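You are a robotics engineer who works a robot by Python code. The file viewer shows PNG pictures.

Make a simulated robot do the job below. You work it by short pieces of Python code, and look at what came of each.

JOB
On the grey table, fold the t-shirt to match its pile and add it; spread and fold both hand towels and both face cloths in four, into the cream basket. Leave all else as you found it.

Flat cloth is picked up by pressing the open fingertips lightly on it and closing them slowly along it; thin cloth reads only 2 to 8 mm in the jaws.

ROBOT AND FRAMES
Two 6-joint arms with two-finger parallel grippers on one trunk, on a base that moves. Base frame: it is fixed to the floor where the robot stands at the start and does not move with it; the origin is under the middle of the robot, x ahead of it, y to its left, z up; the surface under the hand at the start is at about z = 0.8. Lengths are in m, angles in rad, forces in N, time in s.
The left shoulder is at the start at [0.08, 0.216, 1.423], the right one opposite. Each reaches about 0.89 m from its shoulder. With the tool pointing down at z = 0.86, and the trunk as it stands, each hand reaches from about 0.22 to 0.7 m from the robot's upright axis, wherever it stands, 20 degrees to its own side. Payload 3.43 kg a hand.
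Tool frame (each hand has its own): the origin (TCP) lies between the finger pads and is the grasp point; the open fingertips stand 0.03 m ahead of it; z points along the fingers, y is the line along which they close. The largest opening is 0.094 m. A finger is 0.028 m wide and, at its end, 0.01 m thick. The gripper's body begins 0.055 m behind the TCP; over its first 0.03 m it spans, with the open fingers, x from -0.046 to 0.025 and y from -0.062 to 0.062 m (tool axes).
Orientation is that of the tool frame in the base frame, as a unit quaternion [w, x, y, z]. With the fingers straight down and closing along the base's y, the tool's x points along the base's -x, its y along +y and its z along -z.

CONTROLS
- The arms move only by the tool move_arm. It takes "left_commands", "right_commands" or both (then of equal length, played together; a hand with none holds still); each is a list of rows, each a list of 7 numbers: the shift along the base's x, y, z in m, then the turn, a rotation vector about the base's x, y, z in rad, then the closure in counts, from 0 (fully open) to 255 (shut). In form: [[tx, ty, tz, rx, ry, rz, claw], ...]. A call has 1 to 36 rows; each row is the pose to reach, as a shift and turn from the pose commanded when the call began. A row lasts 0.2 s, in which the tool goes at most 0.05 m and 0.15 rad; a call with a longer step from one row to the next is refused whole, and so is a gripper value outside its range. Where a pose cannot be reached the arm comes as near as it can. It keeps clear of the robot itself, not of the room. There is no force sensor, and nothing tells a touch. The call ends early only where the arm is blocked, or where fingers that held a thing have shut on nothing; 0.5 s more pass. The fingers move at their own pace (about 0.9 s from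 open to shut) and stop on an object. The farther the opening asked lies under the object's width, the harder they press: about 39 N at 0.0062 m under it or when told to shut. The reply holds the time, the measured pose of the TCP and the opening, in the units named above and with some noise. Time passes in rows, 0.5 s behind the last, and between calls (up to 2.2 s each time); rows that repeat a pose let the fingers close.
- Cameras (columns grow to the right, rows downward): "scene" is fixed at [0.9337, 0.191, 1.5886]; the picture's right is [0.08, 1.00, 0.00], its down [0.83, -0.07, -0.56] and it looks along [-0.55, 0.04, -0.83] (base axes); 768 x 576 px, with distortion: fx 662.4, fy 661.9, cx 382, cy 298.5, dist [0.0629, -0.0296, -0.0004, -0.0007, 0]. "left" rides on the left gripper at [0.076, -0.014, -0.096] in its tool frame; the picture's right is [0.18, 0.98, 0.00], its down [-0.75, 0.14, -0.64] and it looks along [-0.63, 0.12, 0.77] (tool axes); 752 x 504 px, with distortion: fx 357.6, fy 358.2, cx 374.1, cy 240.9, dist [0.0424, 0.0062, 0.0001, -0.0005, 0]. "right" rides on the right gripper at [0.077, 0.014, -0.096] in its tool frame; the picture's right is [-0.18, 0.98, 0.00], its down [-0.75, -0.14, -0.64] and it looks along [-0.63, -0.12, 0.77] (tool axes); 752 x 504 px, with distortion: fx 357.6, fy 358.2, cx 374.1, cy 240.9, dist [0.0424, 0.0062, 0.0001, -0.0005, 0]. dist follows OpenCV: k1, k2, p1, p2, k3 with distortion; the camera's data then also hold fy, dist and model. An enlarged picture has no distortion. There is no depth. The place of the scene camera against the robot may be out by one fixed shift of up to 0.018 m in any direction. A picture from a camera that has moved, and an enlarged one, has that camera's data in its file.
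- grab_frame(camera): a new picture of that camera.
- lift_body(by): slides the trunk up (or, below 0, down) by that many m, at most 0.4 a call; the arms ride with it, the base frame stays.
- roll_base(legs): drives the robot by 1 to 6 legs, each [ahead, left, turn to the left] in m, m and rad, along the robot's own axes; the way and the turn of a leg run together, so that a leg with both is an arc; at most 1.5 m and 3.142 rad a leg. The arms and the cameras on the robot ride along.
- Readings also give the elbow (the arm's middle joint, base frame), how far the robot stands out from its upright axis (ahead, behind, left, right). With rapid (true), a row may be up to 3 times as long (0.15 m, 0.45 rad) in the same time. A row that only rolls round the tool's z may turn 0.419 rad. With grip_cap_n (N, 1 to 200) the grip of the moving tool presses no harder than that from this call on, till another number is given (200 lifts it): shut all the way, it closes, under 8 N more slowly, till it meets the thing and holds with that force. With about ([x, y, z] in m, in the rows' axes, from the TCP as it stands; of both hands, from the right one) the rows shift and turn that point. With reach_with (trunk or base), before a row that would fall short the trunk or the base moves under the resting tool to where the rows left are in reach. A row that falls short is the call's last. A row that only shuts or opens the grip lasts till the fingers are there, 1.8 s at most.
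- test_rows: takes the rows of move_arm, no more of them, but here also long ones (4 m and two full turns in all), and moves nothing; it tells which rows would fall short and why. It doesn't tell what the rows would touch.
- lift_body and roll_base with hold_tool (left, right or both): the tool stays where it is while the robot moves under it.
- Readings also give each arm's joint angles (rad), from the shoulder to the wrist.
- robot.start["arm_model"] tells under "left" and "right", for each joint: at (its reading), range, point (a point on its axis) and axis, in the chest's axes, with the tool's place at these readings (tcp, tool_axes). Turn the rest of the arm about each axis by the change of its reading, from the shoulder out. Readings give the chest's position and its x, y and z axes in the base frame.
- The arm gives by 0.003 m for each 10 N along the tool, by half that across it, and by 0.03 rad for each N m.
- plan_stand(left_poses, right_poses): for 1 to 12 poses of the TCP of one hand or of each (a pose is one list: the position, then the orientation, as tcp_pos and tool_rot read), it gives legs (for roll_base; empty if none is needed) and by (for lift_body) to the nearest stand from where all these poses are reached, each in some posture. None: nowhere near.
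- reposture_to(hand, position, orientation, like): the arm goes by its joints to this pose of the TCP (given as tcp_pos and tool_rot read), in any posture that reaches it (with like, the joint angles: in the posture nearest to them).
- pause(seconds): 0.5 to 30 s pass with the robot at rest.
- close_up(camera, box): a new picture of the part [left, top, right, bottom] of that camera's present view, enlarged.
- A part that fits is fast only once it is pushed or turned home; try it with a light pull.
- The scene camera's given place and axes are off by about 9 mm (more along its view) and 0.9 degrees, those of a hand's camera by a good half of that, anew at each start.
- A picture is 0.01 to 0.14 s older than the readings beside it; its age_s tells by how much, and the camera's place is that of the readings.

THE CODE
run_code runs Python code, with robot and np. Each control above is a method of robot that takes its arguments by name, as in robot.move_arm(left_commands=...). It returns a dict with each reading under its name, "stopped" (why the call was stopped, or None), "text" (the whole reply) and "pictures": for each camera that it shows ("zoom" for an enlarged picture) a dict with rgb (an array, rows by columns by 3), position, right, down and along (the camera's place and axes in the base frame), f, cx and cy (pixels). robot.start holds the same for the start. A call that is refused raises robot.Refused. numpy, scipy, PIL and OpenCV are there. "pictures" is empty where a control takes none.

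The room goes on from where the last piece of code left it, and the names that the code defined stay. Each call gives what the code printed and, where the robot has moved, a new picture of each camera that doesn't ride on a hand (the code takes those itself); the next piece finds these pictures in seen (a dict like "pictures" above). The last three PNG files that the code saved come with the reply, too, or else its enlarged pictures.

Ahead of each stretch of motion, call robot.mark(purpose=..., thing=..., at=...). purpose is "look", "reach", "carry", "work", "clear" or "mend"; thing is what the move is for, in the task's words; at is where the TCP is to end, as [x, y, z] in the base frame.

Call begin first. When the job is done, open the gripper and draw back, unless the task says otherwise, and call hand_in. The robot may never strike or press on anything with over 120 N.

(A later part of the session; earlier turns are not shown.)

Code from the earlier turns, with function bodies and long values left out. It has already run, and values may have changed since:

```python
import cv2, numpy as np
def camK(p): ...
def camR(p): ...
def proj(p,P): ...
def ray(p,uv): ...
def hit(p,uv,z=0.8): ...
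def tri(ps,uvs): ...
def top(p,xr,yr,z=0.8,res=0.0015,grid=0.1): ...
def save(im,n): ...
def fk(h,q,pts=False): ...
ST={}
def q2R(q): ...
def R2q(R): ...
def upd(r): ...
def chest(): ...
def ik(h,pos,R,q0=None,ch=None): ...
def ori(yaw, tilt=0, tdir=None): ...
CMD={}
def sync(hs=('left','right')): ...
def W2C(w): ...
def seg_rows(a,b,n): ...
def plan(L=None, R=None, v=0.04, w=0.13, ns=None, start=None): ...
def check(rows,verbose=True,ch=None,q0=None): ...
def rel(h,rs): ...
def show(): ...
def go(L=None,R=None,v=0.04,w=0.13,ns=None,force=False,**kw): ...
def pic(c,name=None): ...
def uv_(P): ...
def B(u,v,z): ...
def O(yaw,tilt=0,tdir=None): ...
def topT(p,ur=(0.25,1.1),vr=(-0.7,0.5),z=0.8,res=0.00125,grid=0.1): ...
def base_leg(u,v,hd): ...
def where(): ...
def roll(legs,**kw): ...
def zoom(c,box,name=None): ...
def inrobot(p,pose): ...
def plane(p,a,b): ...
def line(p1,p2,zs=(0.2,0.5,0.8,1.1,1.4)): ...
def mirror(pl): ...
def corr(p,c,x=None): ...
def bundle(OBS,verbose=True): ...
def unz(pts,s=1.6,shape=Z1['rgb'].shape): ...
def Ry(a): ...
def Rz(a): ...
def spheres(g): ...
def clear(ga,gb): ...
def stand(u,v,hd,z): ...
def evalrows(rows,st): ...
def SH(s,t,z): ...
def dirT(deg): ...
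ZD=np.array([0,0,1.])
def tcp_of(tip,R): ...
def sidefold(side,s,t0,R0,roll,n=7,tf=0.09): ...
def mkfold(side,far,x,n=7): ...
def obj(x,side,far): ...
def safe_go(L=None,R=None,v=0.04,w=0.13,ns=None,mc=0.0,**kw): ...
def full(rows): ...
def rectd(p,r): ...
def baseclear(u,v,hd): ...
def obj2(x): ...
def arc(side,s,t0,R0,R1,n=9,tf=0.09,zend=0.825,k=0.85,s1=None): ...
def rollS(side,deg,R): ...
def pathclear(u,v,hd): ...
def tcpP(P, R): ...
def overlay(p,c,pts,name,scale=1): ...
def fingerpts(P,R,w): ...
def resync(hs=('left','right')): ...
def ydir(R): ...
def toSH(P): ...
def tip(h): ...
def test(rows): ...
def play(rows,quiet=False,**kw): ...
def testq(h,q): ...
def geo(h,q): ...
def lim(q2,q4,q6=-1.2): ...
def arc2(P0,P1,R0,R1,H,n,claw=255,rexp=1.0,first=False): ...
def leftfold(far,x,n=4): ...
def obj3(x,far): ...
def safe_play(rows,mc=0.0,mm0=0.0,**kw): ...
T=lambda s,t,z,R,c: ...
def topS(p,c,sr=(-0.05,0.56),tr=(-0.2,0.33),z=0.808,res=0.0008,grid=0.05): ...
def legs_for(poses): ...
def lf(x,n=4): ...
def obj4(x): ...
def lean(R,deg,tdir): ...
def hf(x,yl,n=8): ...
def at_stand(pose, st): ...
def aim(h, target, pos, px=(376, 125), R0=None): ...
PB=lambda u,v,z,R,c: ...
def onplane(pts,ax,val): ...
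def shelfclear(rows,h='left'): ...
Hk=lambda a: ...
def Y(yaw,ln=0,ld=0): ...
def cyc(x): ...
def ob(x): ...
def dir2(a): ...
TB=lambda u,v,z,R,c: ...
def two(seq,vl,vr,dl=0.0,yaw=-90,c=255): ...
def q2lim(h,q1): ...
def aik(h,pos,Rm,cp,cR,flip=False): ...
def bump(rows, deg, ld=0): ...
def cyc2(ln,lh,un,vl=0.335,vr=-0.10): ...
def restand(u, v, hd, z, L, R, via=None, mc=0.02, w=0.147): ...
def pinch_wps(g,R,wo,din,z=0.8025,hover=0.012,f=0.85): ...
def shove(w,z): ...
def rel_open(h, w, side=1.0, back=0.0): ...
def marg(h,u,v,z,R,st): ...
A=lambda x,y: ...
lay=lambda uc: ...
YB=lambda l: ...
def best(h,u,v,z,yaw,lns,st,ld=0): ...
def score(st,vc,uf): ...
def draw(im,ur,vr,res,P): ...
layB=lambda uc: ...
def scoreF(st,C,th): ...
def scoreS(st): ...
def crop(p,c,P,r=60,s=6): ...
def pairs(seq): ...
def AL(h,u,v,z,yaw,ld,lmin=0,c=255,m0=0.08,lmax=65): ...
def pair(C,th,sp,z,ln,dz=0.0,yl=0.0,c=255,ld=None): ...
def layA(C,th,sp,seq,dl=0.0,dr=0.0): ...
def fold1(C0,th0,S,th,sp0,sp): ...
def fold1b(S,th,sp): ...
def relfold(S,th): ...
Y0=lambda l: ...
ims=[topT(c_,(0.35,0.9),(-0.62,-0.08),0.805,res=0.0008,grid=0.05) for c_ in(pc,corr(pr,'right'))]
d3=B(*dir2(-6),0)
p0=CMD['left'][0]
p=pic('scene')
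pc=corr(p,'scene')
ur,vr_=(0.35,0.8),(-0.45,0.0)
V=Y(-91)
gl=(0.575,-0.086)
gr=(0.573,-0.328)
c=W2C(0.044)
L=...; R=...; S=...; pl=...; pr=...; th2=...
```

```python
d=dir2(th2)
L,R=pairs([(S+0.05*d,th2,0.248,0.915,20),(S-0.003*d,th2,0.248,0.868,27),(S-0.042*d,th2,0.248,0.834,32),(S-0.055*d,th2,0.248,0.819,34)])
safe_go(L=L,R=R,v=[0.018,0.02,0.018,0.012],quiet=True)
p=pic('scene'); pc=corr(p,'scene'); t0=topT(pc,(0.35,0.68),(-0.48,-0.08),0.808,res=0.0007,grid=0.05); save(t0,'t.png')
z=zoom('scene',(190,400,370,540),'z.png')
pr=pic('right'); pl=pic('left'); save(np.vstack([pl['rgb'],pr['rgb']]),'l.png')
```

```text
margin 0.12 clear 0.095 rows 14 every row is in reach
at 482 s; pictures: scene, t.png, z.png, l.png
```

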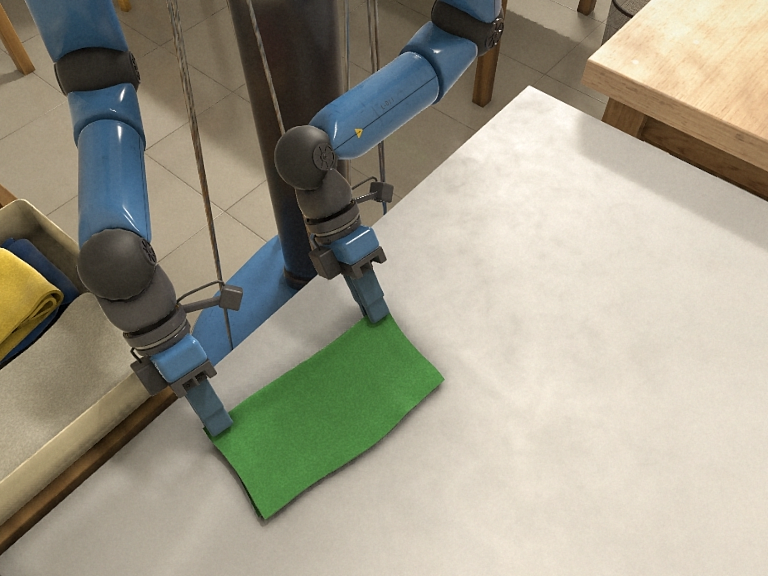

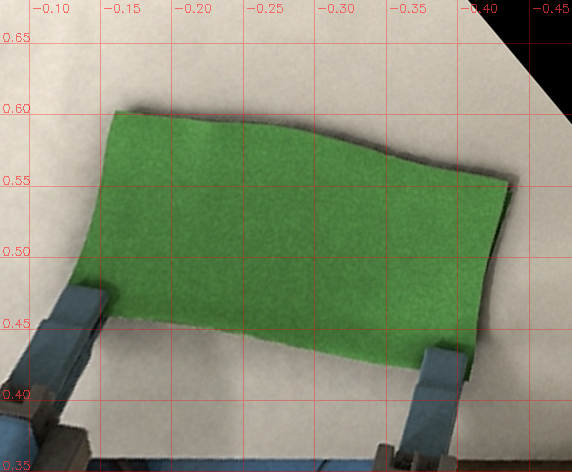

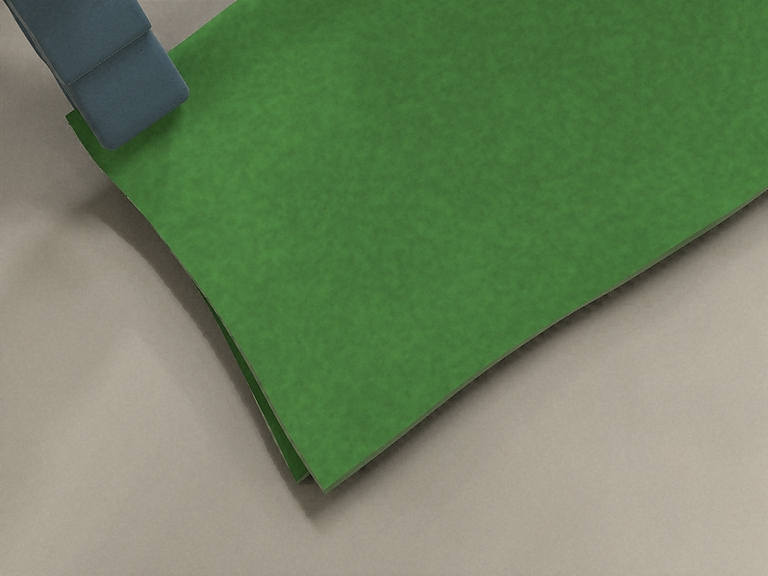

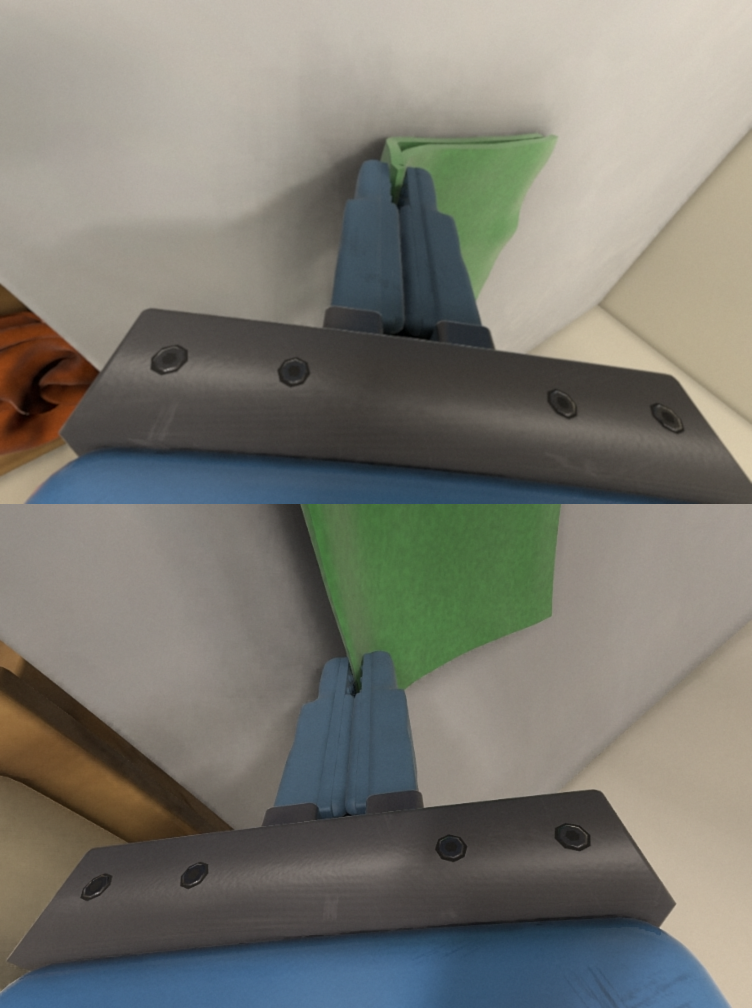

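```python
L,R=relfold(S,th2); L[2]=(L[2][0],L[2][1],W2C(0.06)); L[3]=AL('left',0.65,0.0,0.97,-95,-15,14,0)
robot.mark(purpose='clear',thing='green face cloth',at=R[-1][0].tolist())
safe_go(L=L,R=R,v=[0.01,0.02,0.04,0.04],w=0.147,ns=[4,0,0,0],mc=0.02)
p=pic('scene'); pc=corr(p,'scene'); pr=pic('right'); pl=pic('left')
save(np.hstack([topT(c_,(0.35,0.68),(-0.48,-0.08),0.809,res=0.0007,grid=0.05) for c_ in(pc,corr(pr,'right'))]),'t.png')
```

```text
margin 0.05 clear 0.095 rows 16 every row is in reach
  left [0.4506 0.4542 0.9967] err [-0.0001 -0.0003 -0.0015] w 0.094 q [0.641, -0.204, 0.0, 2.459, -0.016, -1.906, -1.365]
  right [0.5663 0.1007 0.9192] err [ 0.     -0.0001 -0.0005] w 0.055 q [-0.597, 0.346, 0.0, 1.564, 0.023, -1.768, 0.445]
  t 486.6 chest [0.0716, 0.1104, 1.3799] base [0.0729, 0.1099, -0.161]
at 487 s; pictures: scene, t.png
```

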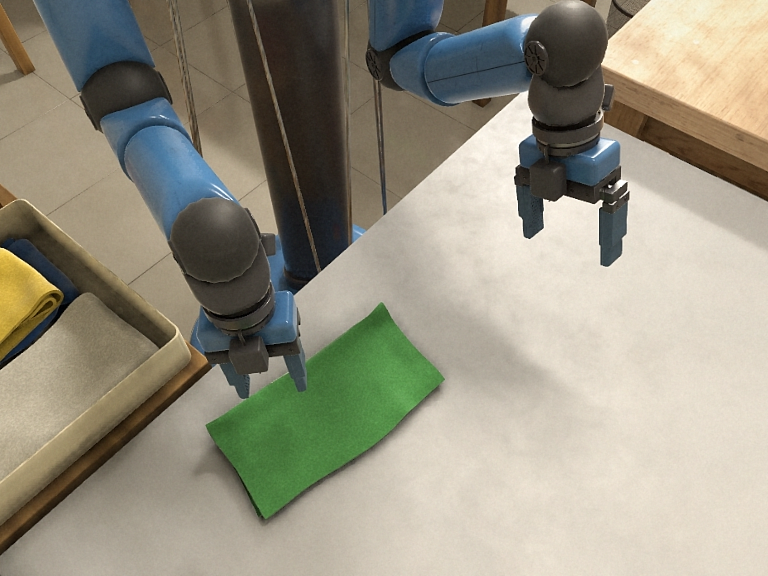

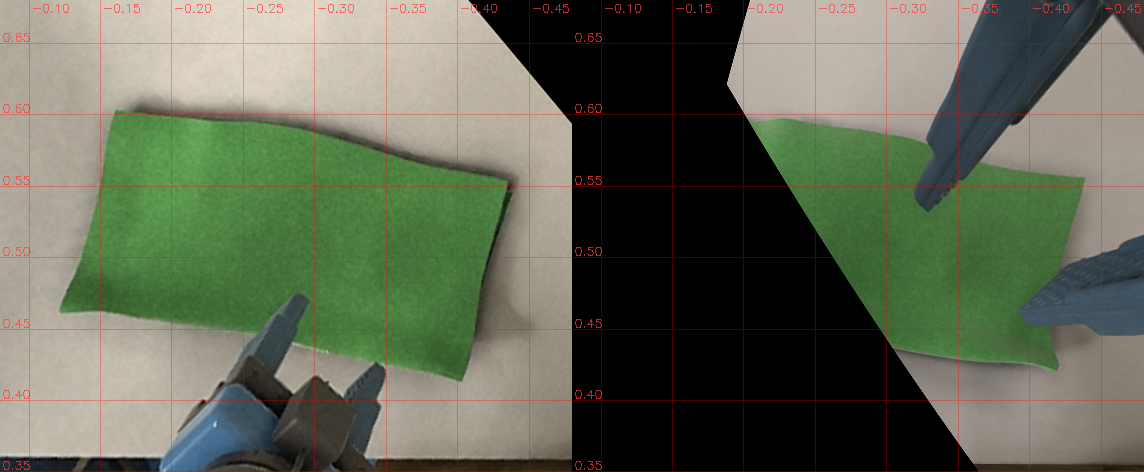

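```python
z=zoom('scene',(320,280,460,400),'z.png'); save(pr['rgb'],'r.png'); z2=zoom('scene',(190,390,330,530),'z2.png')
```

```text
at 487 s; pictures: z.png, r.png, z2.png
```

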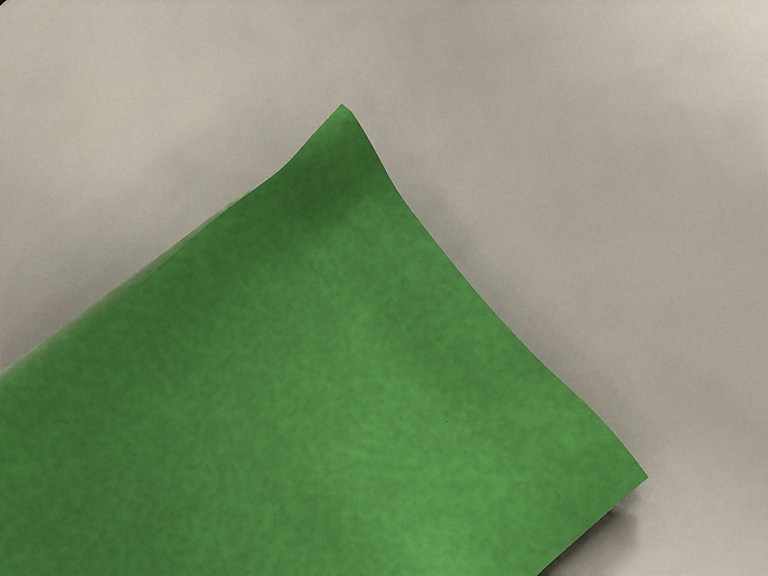

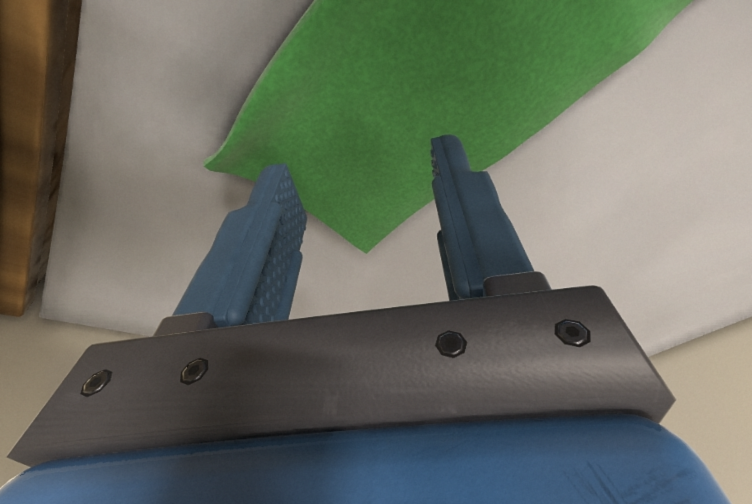

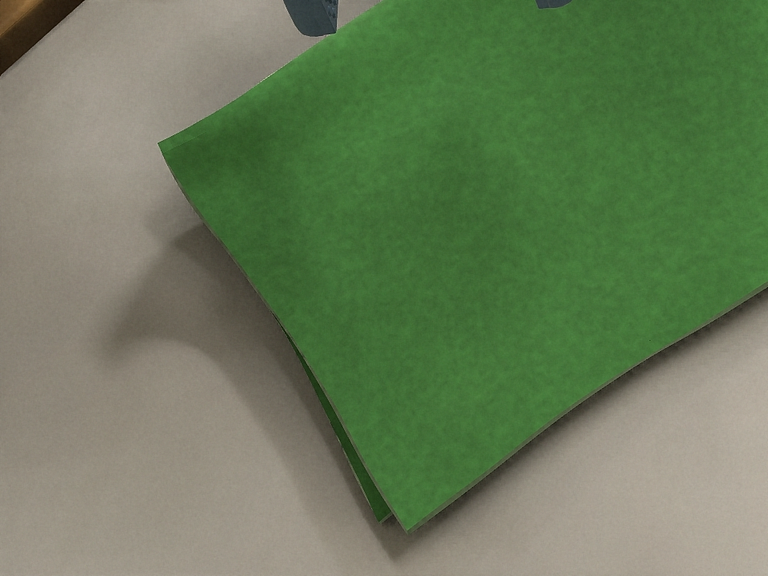

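```python
g=(0.5125,-0.284); R0=Y(-10); c=W2C(0.056)
robot.mark(purpose='reach',thing='green face cloth',at=tcp_of(B(*g,0.8055),R0).tolist())
R=[PB(0.506,-0.295,0.85,Y(-16,2),c),PB(*g,0.822,R0,c),PB(*g,0.8055,R0,c),(None,None,255),(None,None,255)]
safe_go(R=R,v=[0.04,0.02,0.006,1,1],w=0.147,ns=[0,0,0,8,2],mc=0.02)
pr=pic('right','r.png')
if ST['right_width']>0.007:
    robot.mark(purpose='work',thing='green face cloth',at=tcp_of(B(0.53,-0.295,0.965),Y(-12,7,-12)).tolist())
    safe_go(R=[TB(*g,0.89,R0,255),TB(0.516,-0.286,0.93,Y(-10,3,-12),255),TB(0.53,-0.295,0.965,Y(-11,7,-12),255)],v=0.022,mc=0.02)
    z=zoom('scene',(180,280,440,520),'z.png'); pr=pic('right','r2.png')
```

```text
margin 0.07 clear 0.214 rows 19 every row is in reach
STOPPED stopped in row 15 (right hand): the held thing left the tool; the commanded pose is now the measured one []
  left [0.4508 0.4545 0.9972] err [ 0.0001  0.     -0.001 ] w 0.094 q [0.642, -0.202, 0.0, 2.459, -0.016, -1.908, -1.365]
  right [0.5646 0.1626 0.8393] err [0. 0. 0.] w 0.0125 q [-0.714, 0.51, 0.0, 1.061, -0.003, -1.569, -0.058]
  t 492.5 chest [0.0715, 0.1105, 1.3798] base [0.0729, 0.1098, -0.161]
margin 0.07 clear 0.194 rows 8 every row is in reach
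  left [0.4509 0.4546 0.9971] err [ 0.0002  0.0001 -0.0011] w 0.094 q [0.642, -0.202, 0.0, 2.459, -0.016, -1.908, -1.365]
  right [0.5808 0.1636 0.9939] err [ 0.0005 -0.0006 -0.0009] w 0.009 q [-0.696, 0.532, 0.0, 1.51, 0.003, -1.916, -0.051]
  t 494.7 chest [0.0717, 0.1106, 1.3799] base [0.0729, 0.1098, -0.161]
at 495 s; pictures: scene, r.png, z.png, r2.png
```

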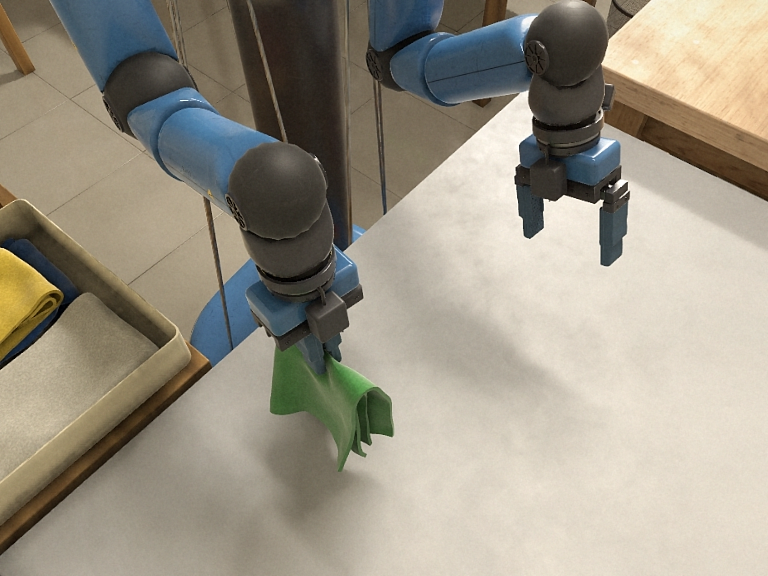

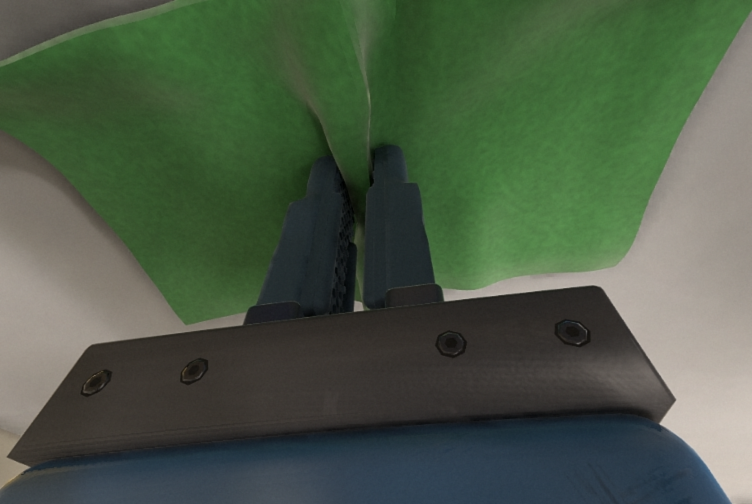

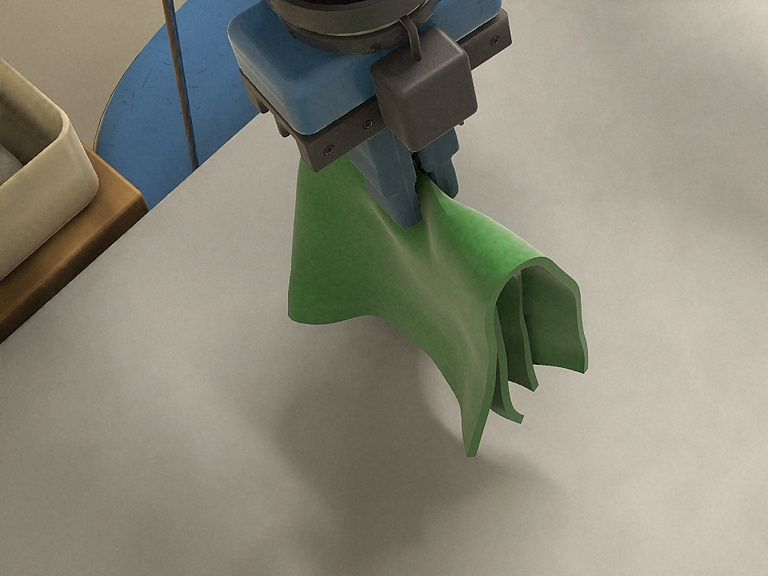

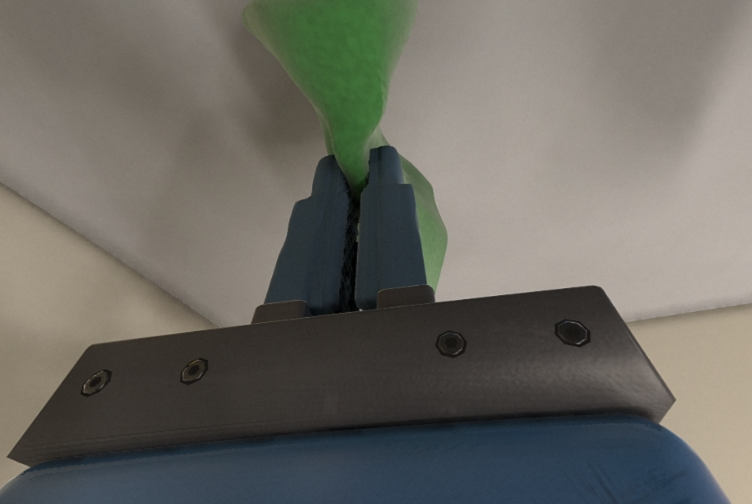

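```python
uc=0.238; AL.log=[]
robot.mark(purpose='carry',thing='green face cloth',at=tcp_of(B(uc,-0.43,0.851),Y0(25)).tolist())
R=[AL('right',0.50,-0.44,1.005,-9,-35,10),AL('right',0.37,-0.54,1.025,-4,-65,18),AL('right',0.26,-0.578,1.015,0,-86,24),AL('right',uc,-0.59,0.995,0,-90,27)]
print(AL.log)
rest=[TB(uc,-0.605,0.962,Y0(29),255),TB(uc,-0.55,0.942,Y0(28),255),TB(uc,-0.50,0.908,Y0(27),255),TB(uc,-0.455,0.872,Y0(26),255),TB(uc,-0.43,0.851,Y0(25),255)]
safe_go(R=R+rest,v=[0.03,0.035,0.035,0.022,0.018,0.018,0.018,0.018,0.013],mc=0.02)
pr=pic('right','r.png'); z=zoom('scene',(0,250,260,560),'z.png')
```

```text
[('r', 12), ('r', 22), ('r', 26), ('r', 27)]
margin 0.06 clear 0.220 rows 35 every row is in reach
  left [0.4507 0.4545 0.9973] err [-0.      0.     -0.0009] w 0.094 q [0.642, -0.202, 0.0, 2.459, -0.016, -1.908, -1.365]
  right [ 0.4627 -0.1269  0.8769] err [-0.0007 -0.0001 -0.0013] w 0.0086 q [-0.33, -0.18, 0.0, 2.009, -0.353, -1.564, -0.663]
  t 502.9 chest [0.0714, 0.1104, 1.3799] base [0.0729, 0.1098, -0.161]
at 503 s; pictures: scene, r.png, z.png
```

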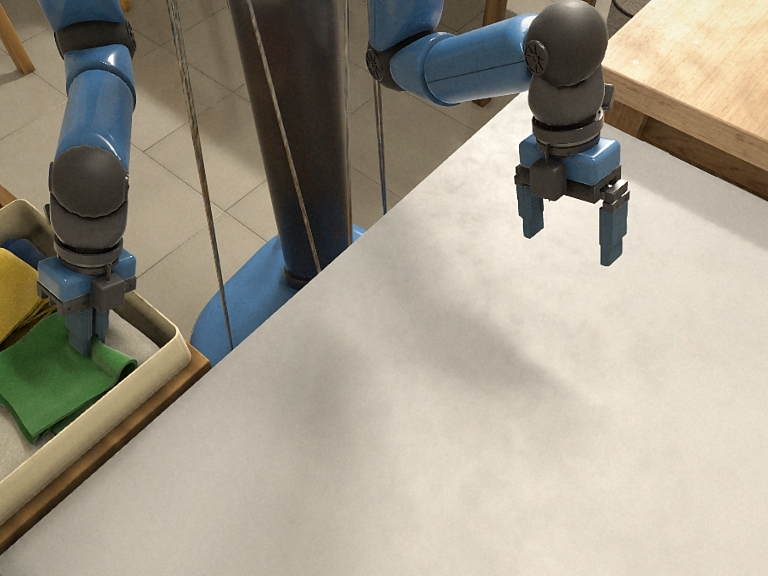

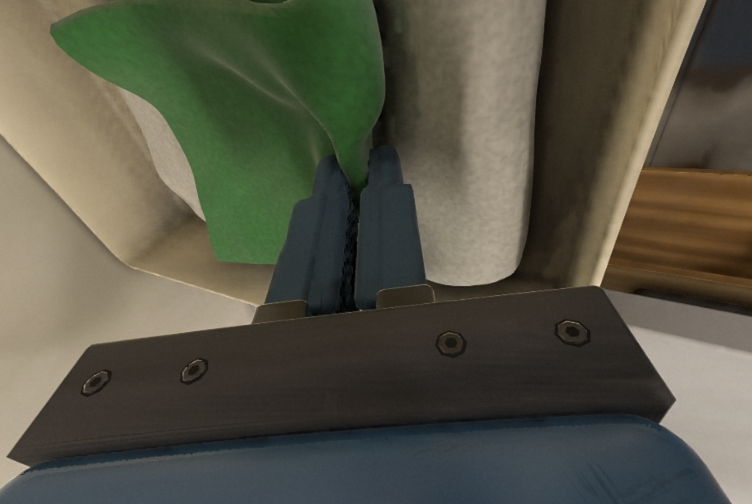

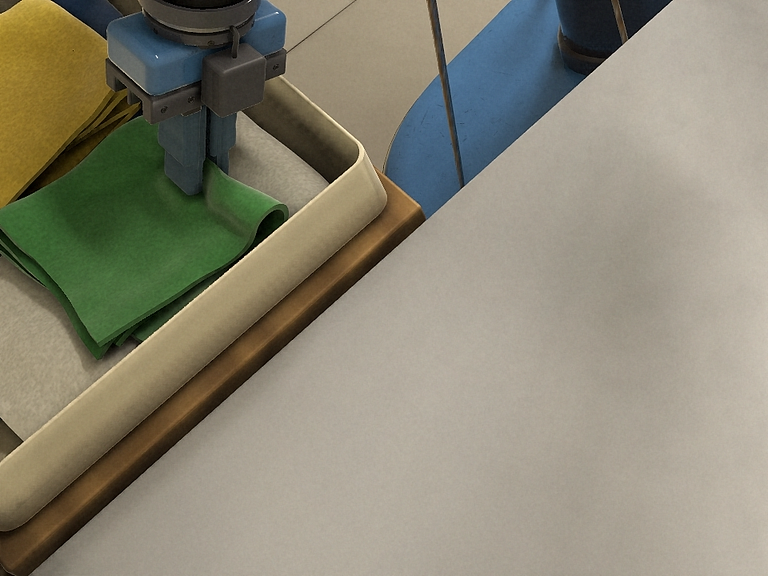

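```python
robot.mark(purpose='clear',thing='green face cloth',at=tcp_of(B(0.25,-0.50,0.985),Y(-10,24,-80)).tolist())
po=rel_open('right',0.034,side=0.6); AL.log=[]
R=[po,(po[0]+ZD*0.035,None,None),AL('right',0.242,-0.46,0.935,0,-85,22,W2C(0.05)),AL('right',0.25,-0.50,0.985,-10,-75,20,W2C(0.07))]
print(AL.log); safe_go(R=R,v=[0.01,0.02,0.035,0.04],ns=[4,2,0,0],mc=0.02)
pr=pic('right','r.png'); z=zoom('scene',(0,200,230,500),'z.png'); pl=pic('left','l.png')
```

```text
[('r', 22), ('r', 24)]
margin 0.07 clear 0.297 rows 10 every row is in reach
  left [0.4508 0.4545 0.9972] err [ 0.0001  0.     -0.001 ] w 0.094 q [0.642, -0.202, 0.0, 2.459, -0.016, -1.908, -1.365]
  right [ 0.5197 -0.1712  1.0117] err [-0.0001 -0.0005 -0.0007] w 0.0698 q [-0.112, 0.077, 0.0, 2.199, -0.195, -1.892, -0.75]
  t 505.6 chest [0.0716, 0.1105, 1.3799] base [0.0729, 0.1098, -0.161]
at 506 s; pictures: scene, r.png, z.png, l.png
```

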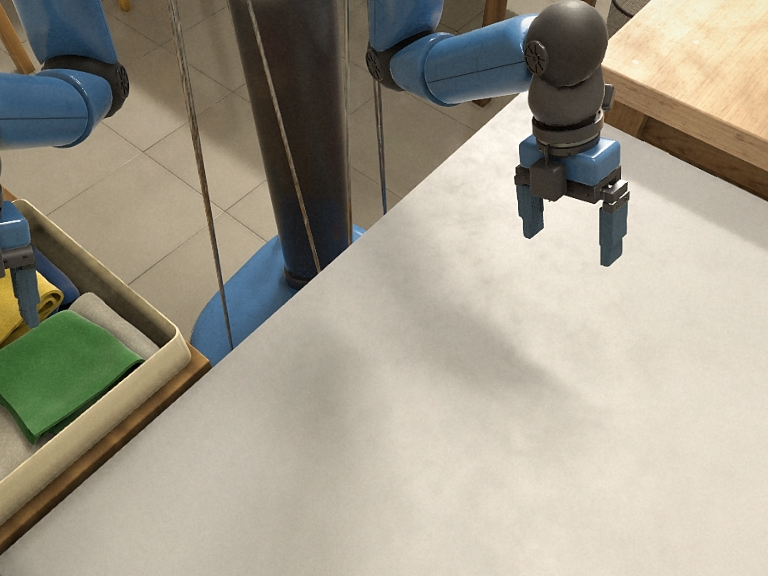

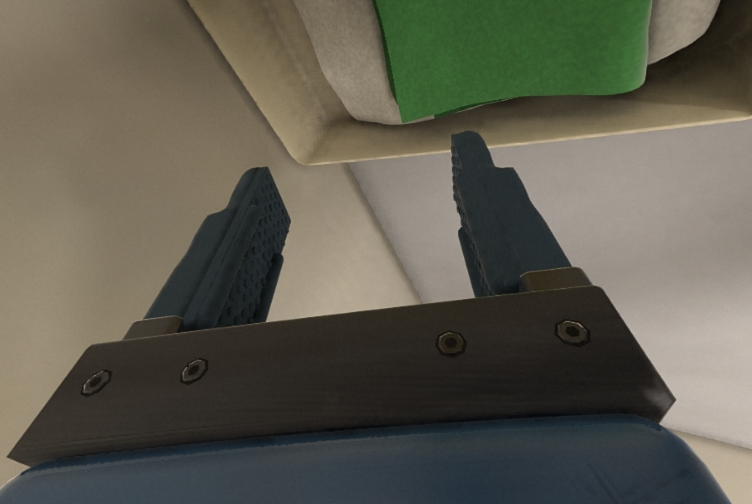

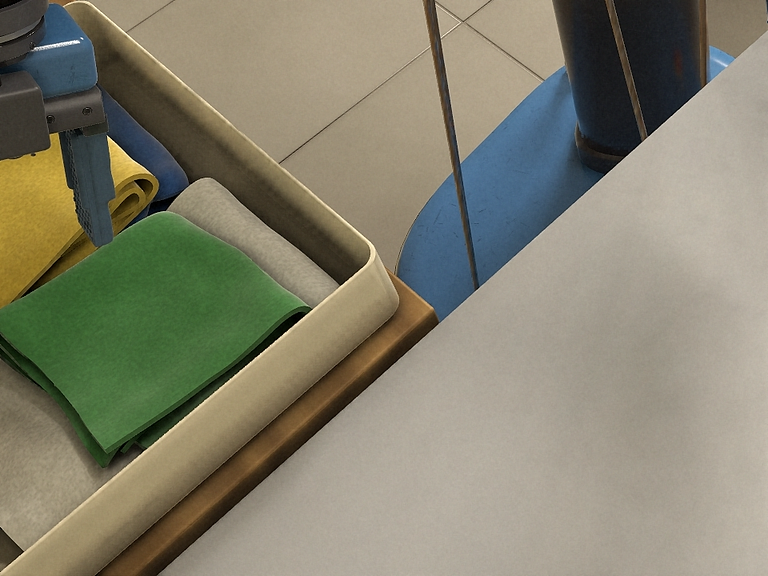

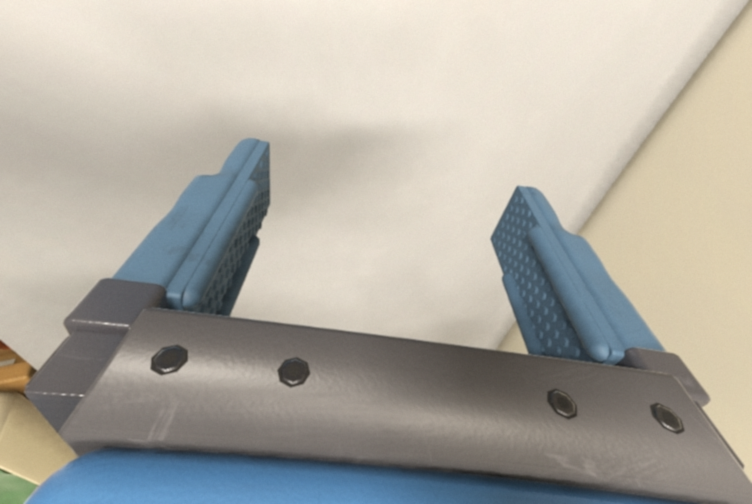

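```python
AL.log=[]; R=[AL('right',0.36,-0.47,1.01,-16,-55,20,0),AL('right',0.50,-0.38,1.02,-24,-30,16,0)]
robot.mark(purpose='clear',thing='cream basket',at=R[-1][0].tolist())
safe_go(R=R,v=0.04,mc=0.02)
z=zoom('scene',(0,190,200,490),'z.png'); zc=corr(z,'scene')
save(topT(zc,(-0.05,0.36),(-0.68,-0.32),0.846,res=0.0006,grid=0.05),'t.png')
z2=zoom('scene',(0,290,160,450),'z2.png')
```

```text
margin 0.07 clear 0.255 rows 8 every row is in reach
  left [0.4507 0.4543 0.9973] err [-0.     -0.0002 -0.0009] w 0.094 q [0.642, -0.202, 0.0, 2.459, -0.016, -1.908, -1.365]
  right [0.612  0.0825 1.0473] err [-0.0003  0.0003 -0.0009] w 0.094 q [-0.559, 0.454, 0.0, 1.791, -0.058, -1.897, 0.01]
  t 507.7 chest [0.0714, 0.1101, 1.3799] base [0.0729, 0.1098, -0.161]
at 508 s; pictures: scene, z.png, t.png, z2.png
```

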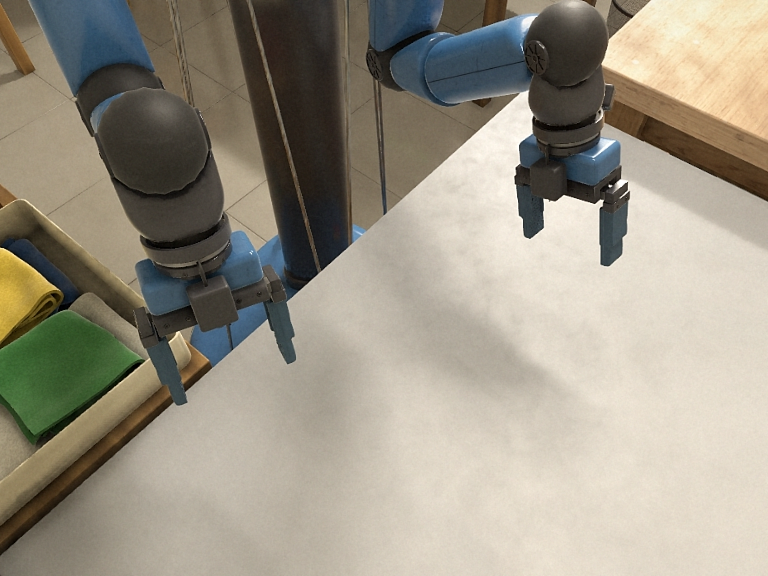

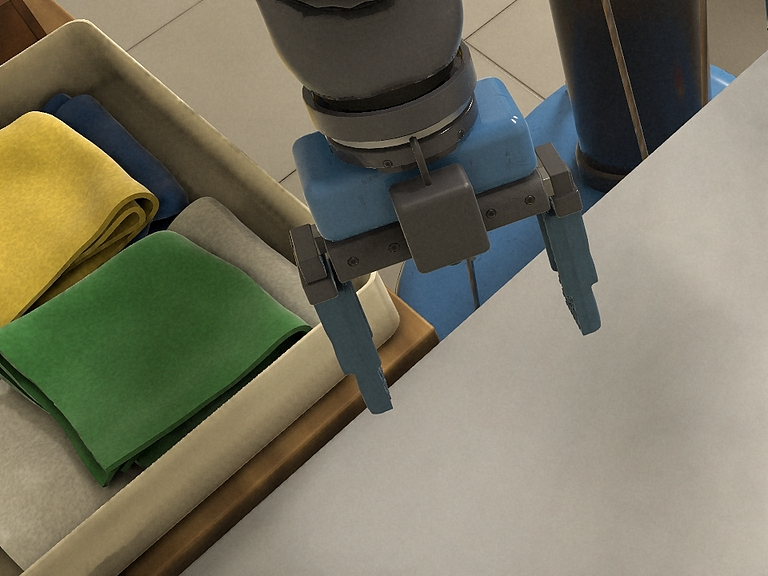

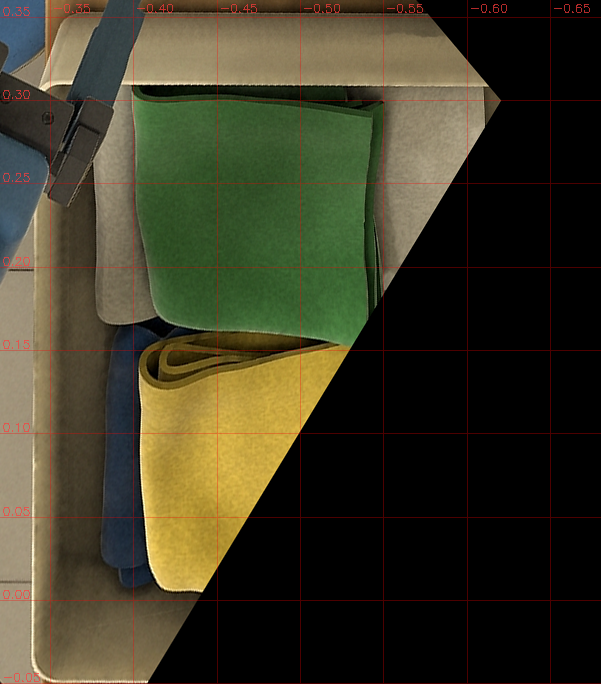

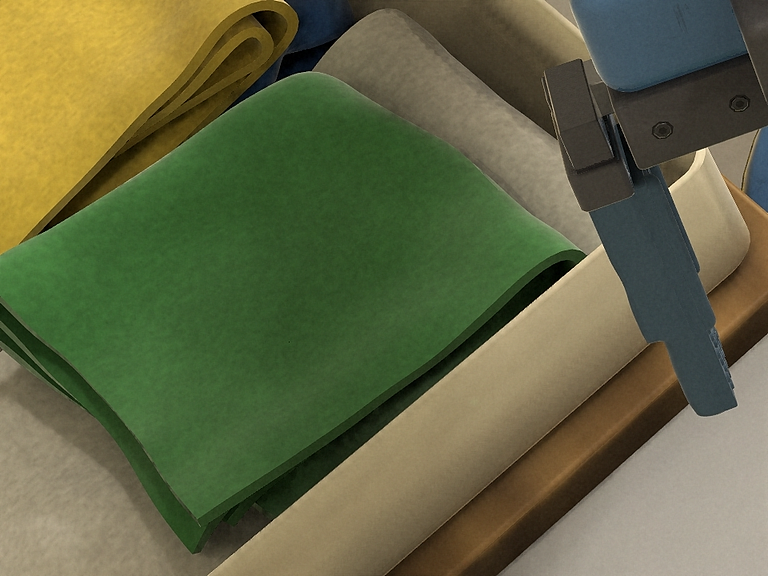

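Request:
hand_in()

```text
Handed in.
```

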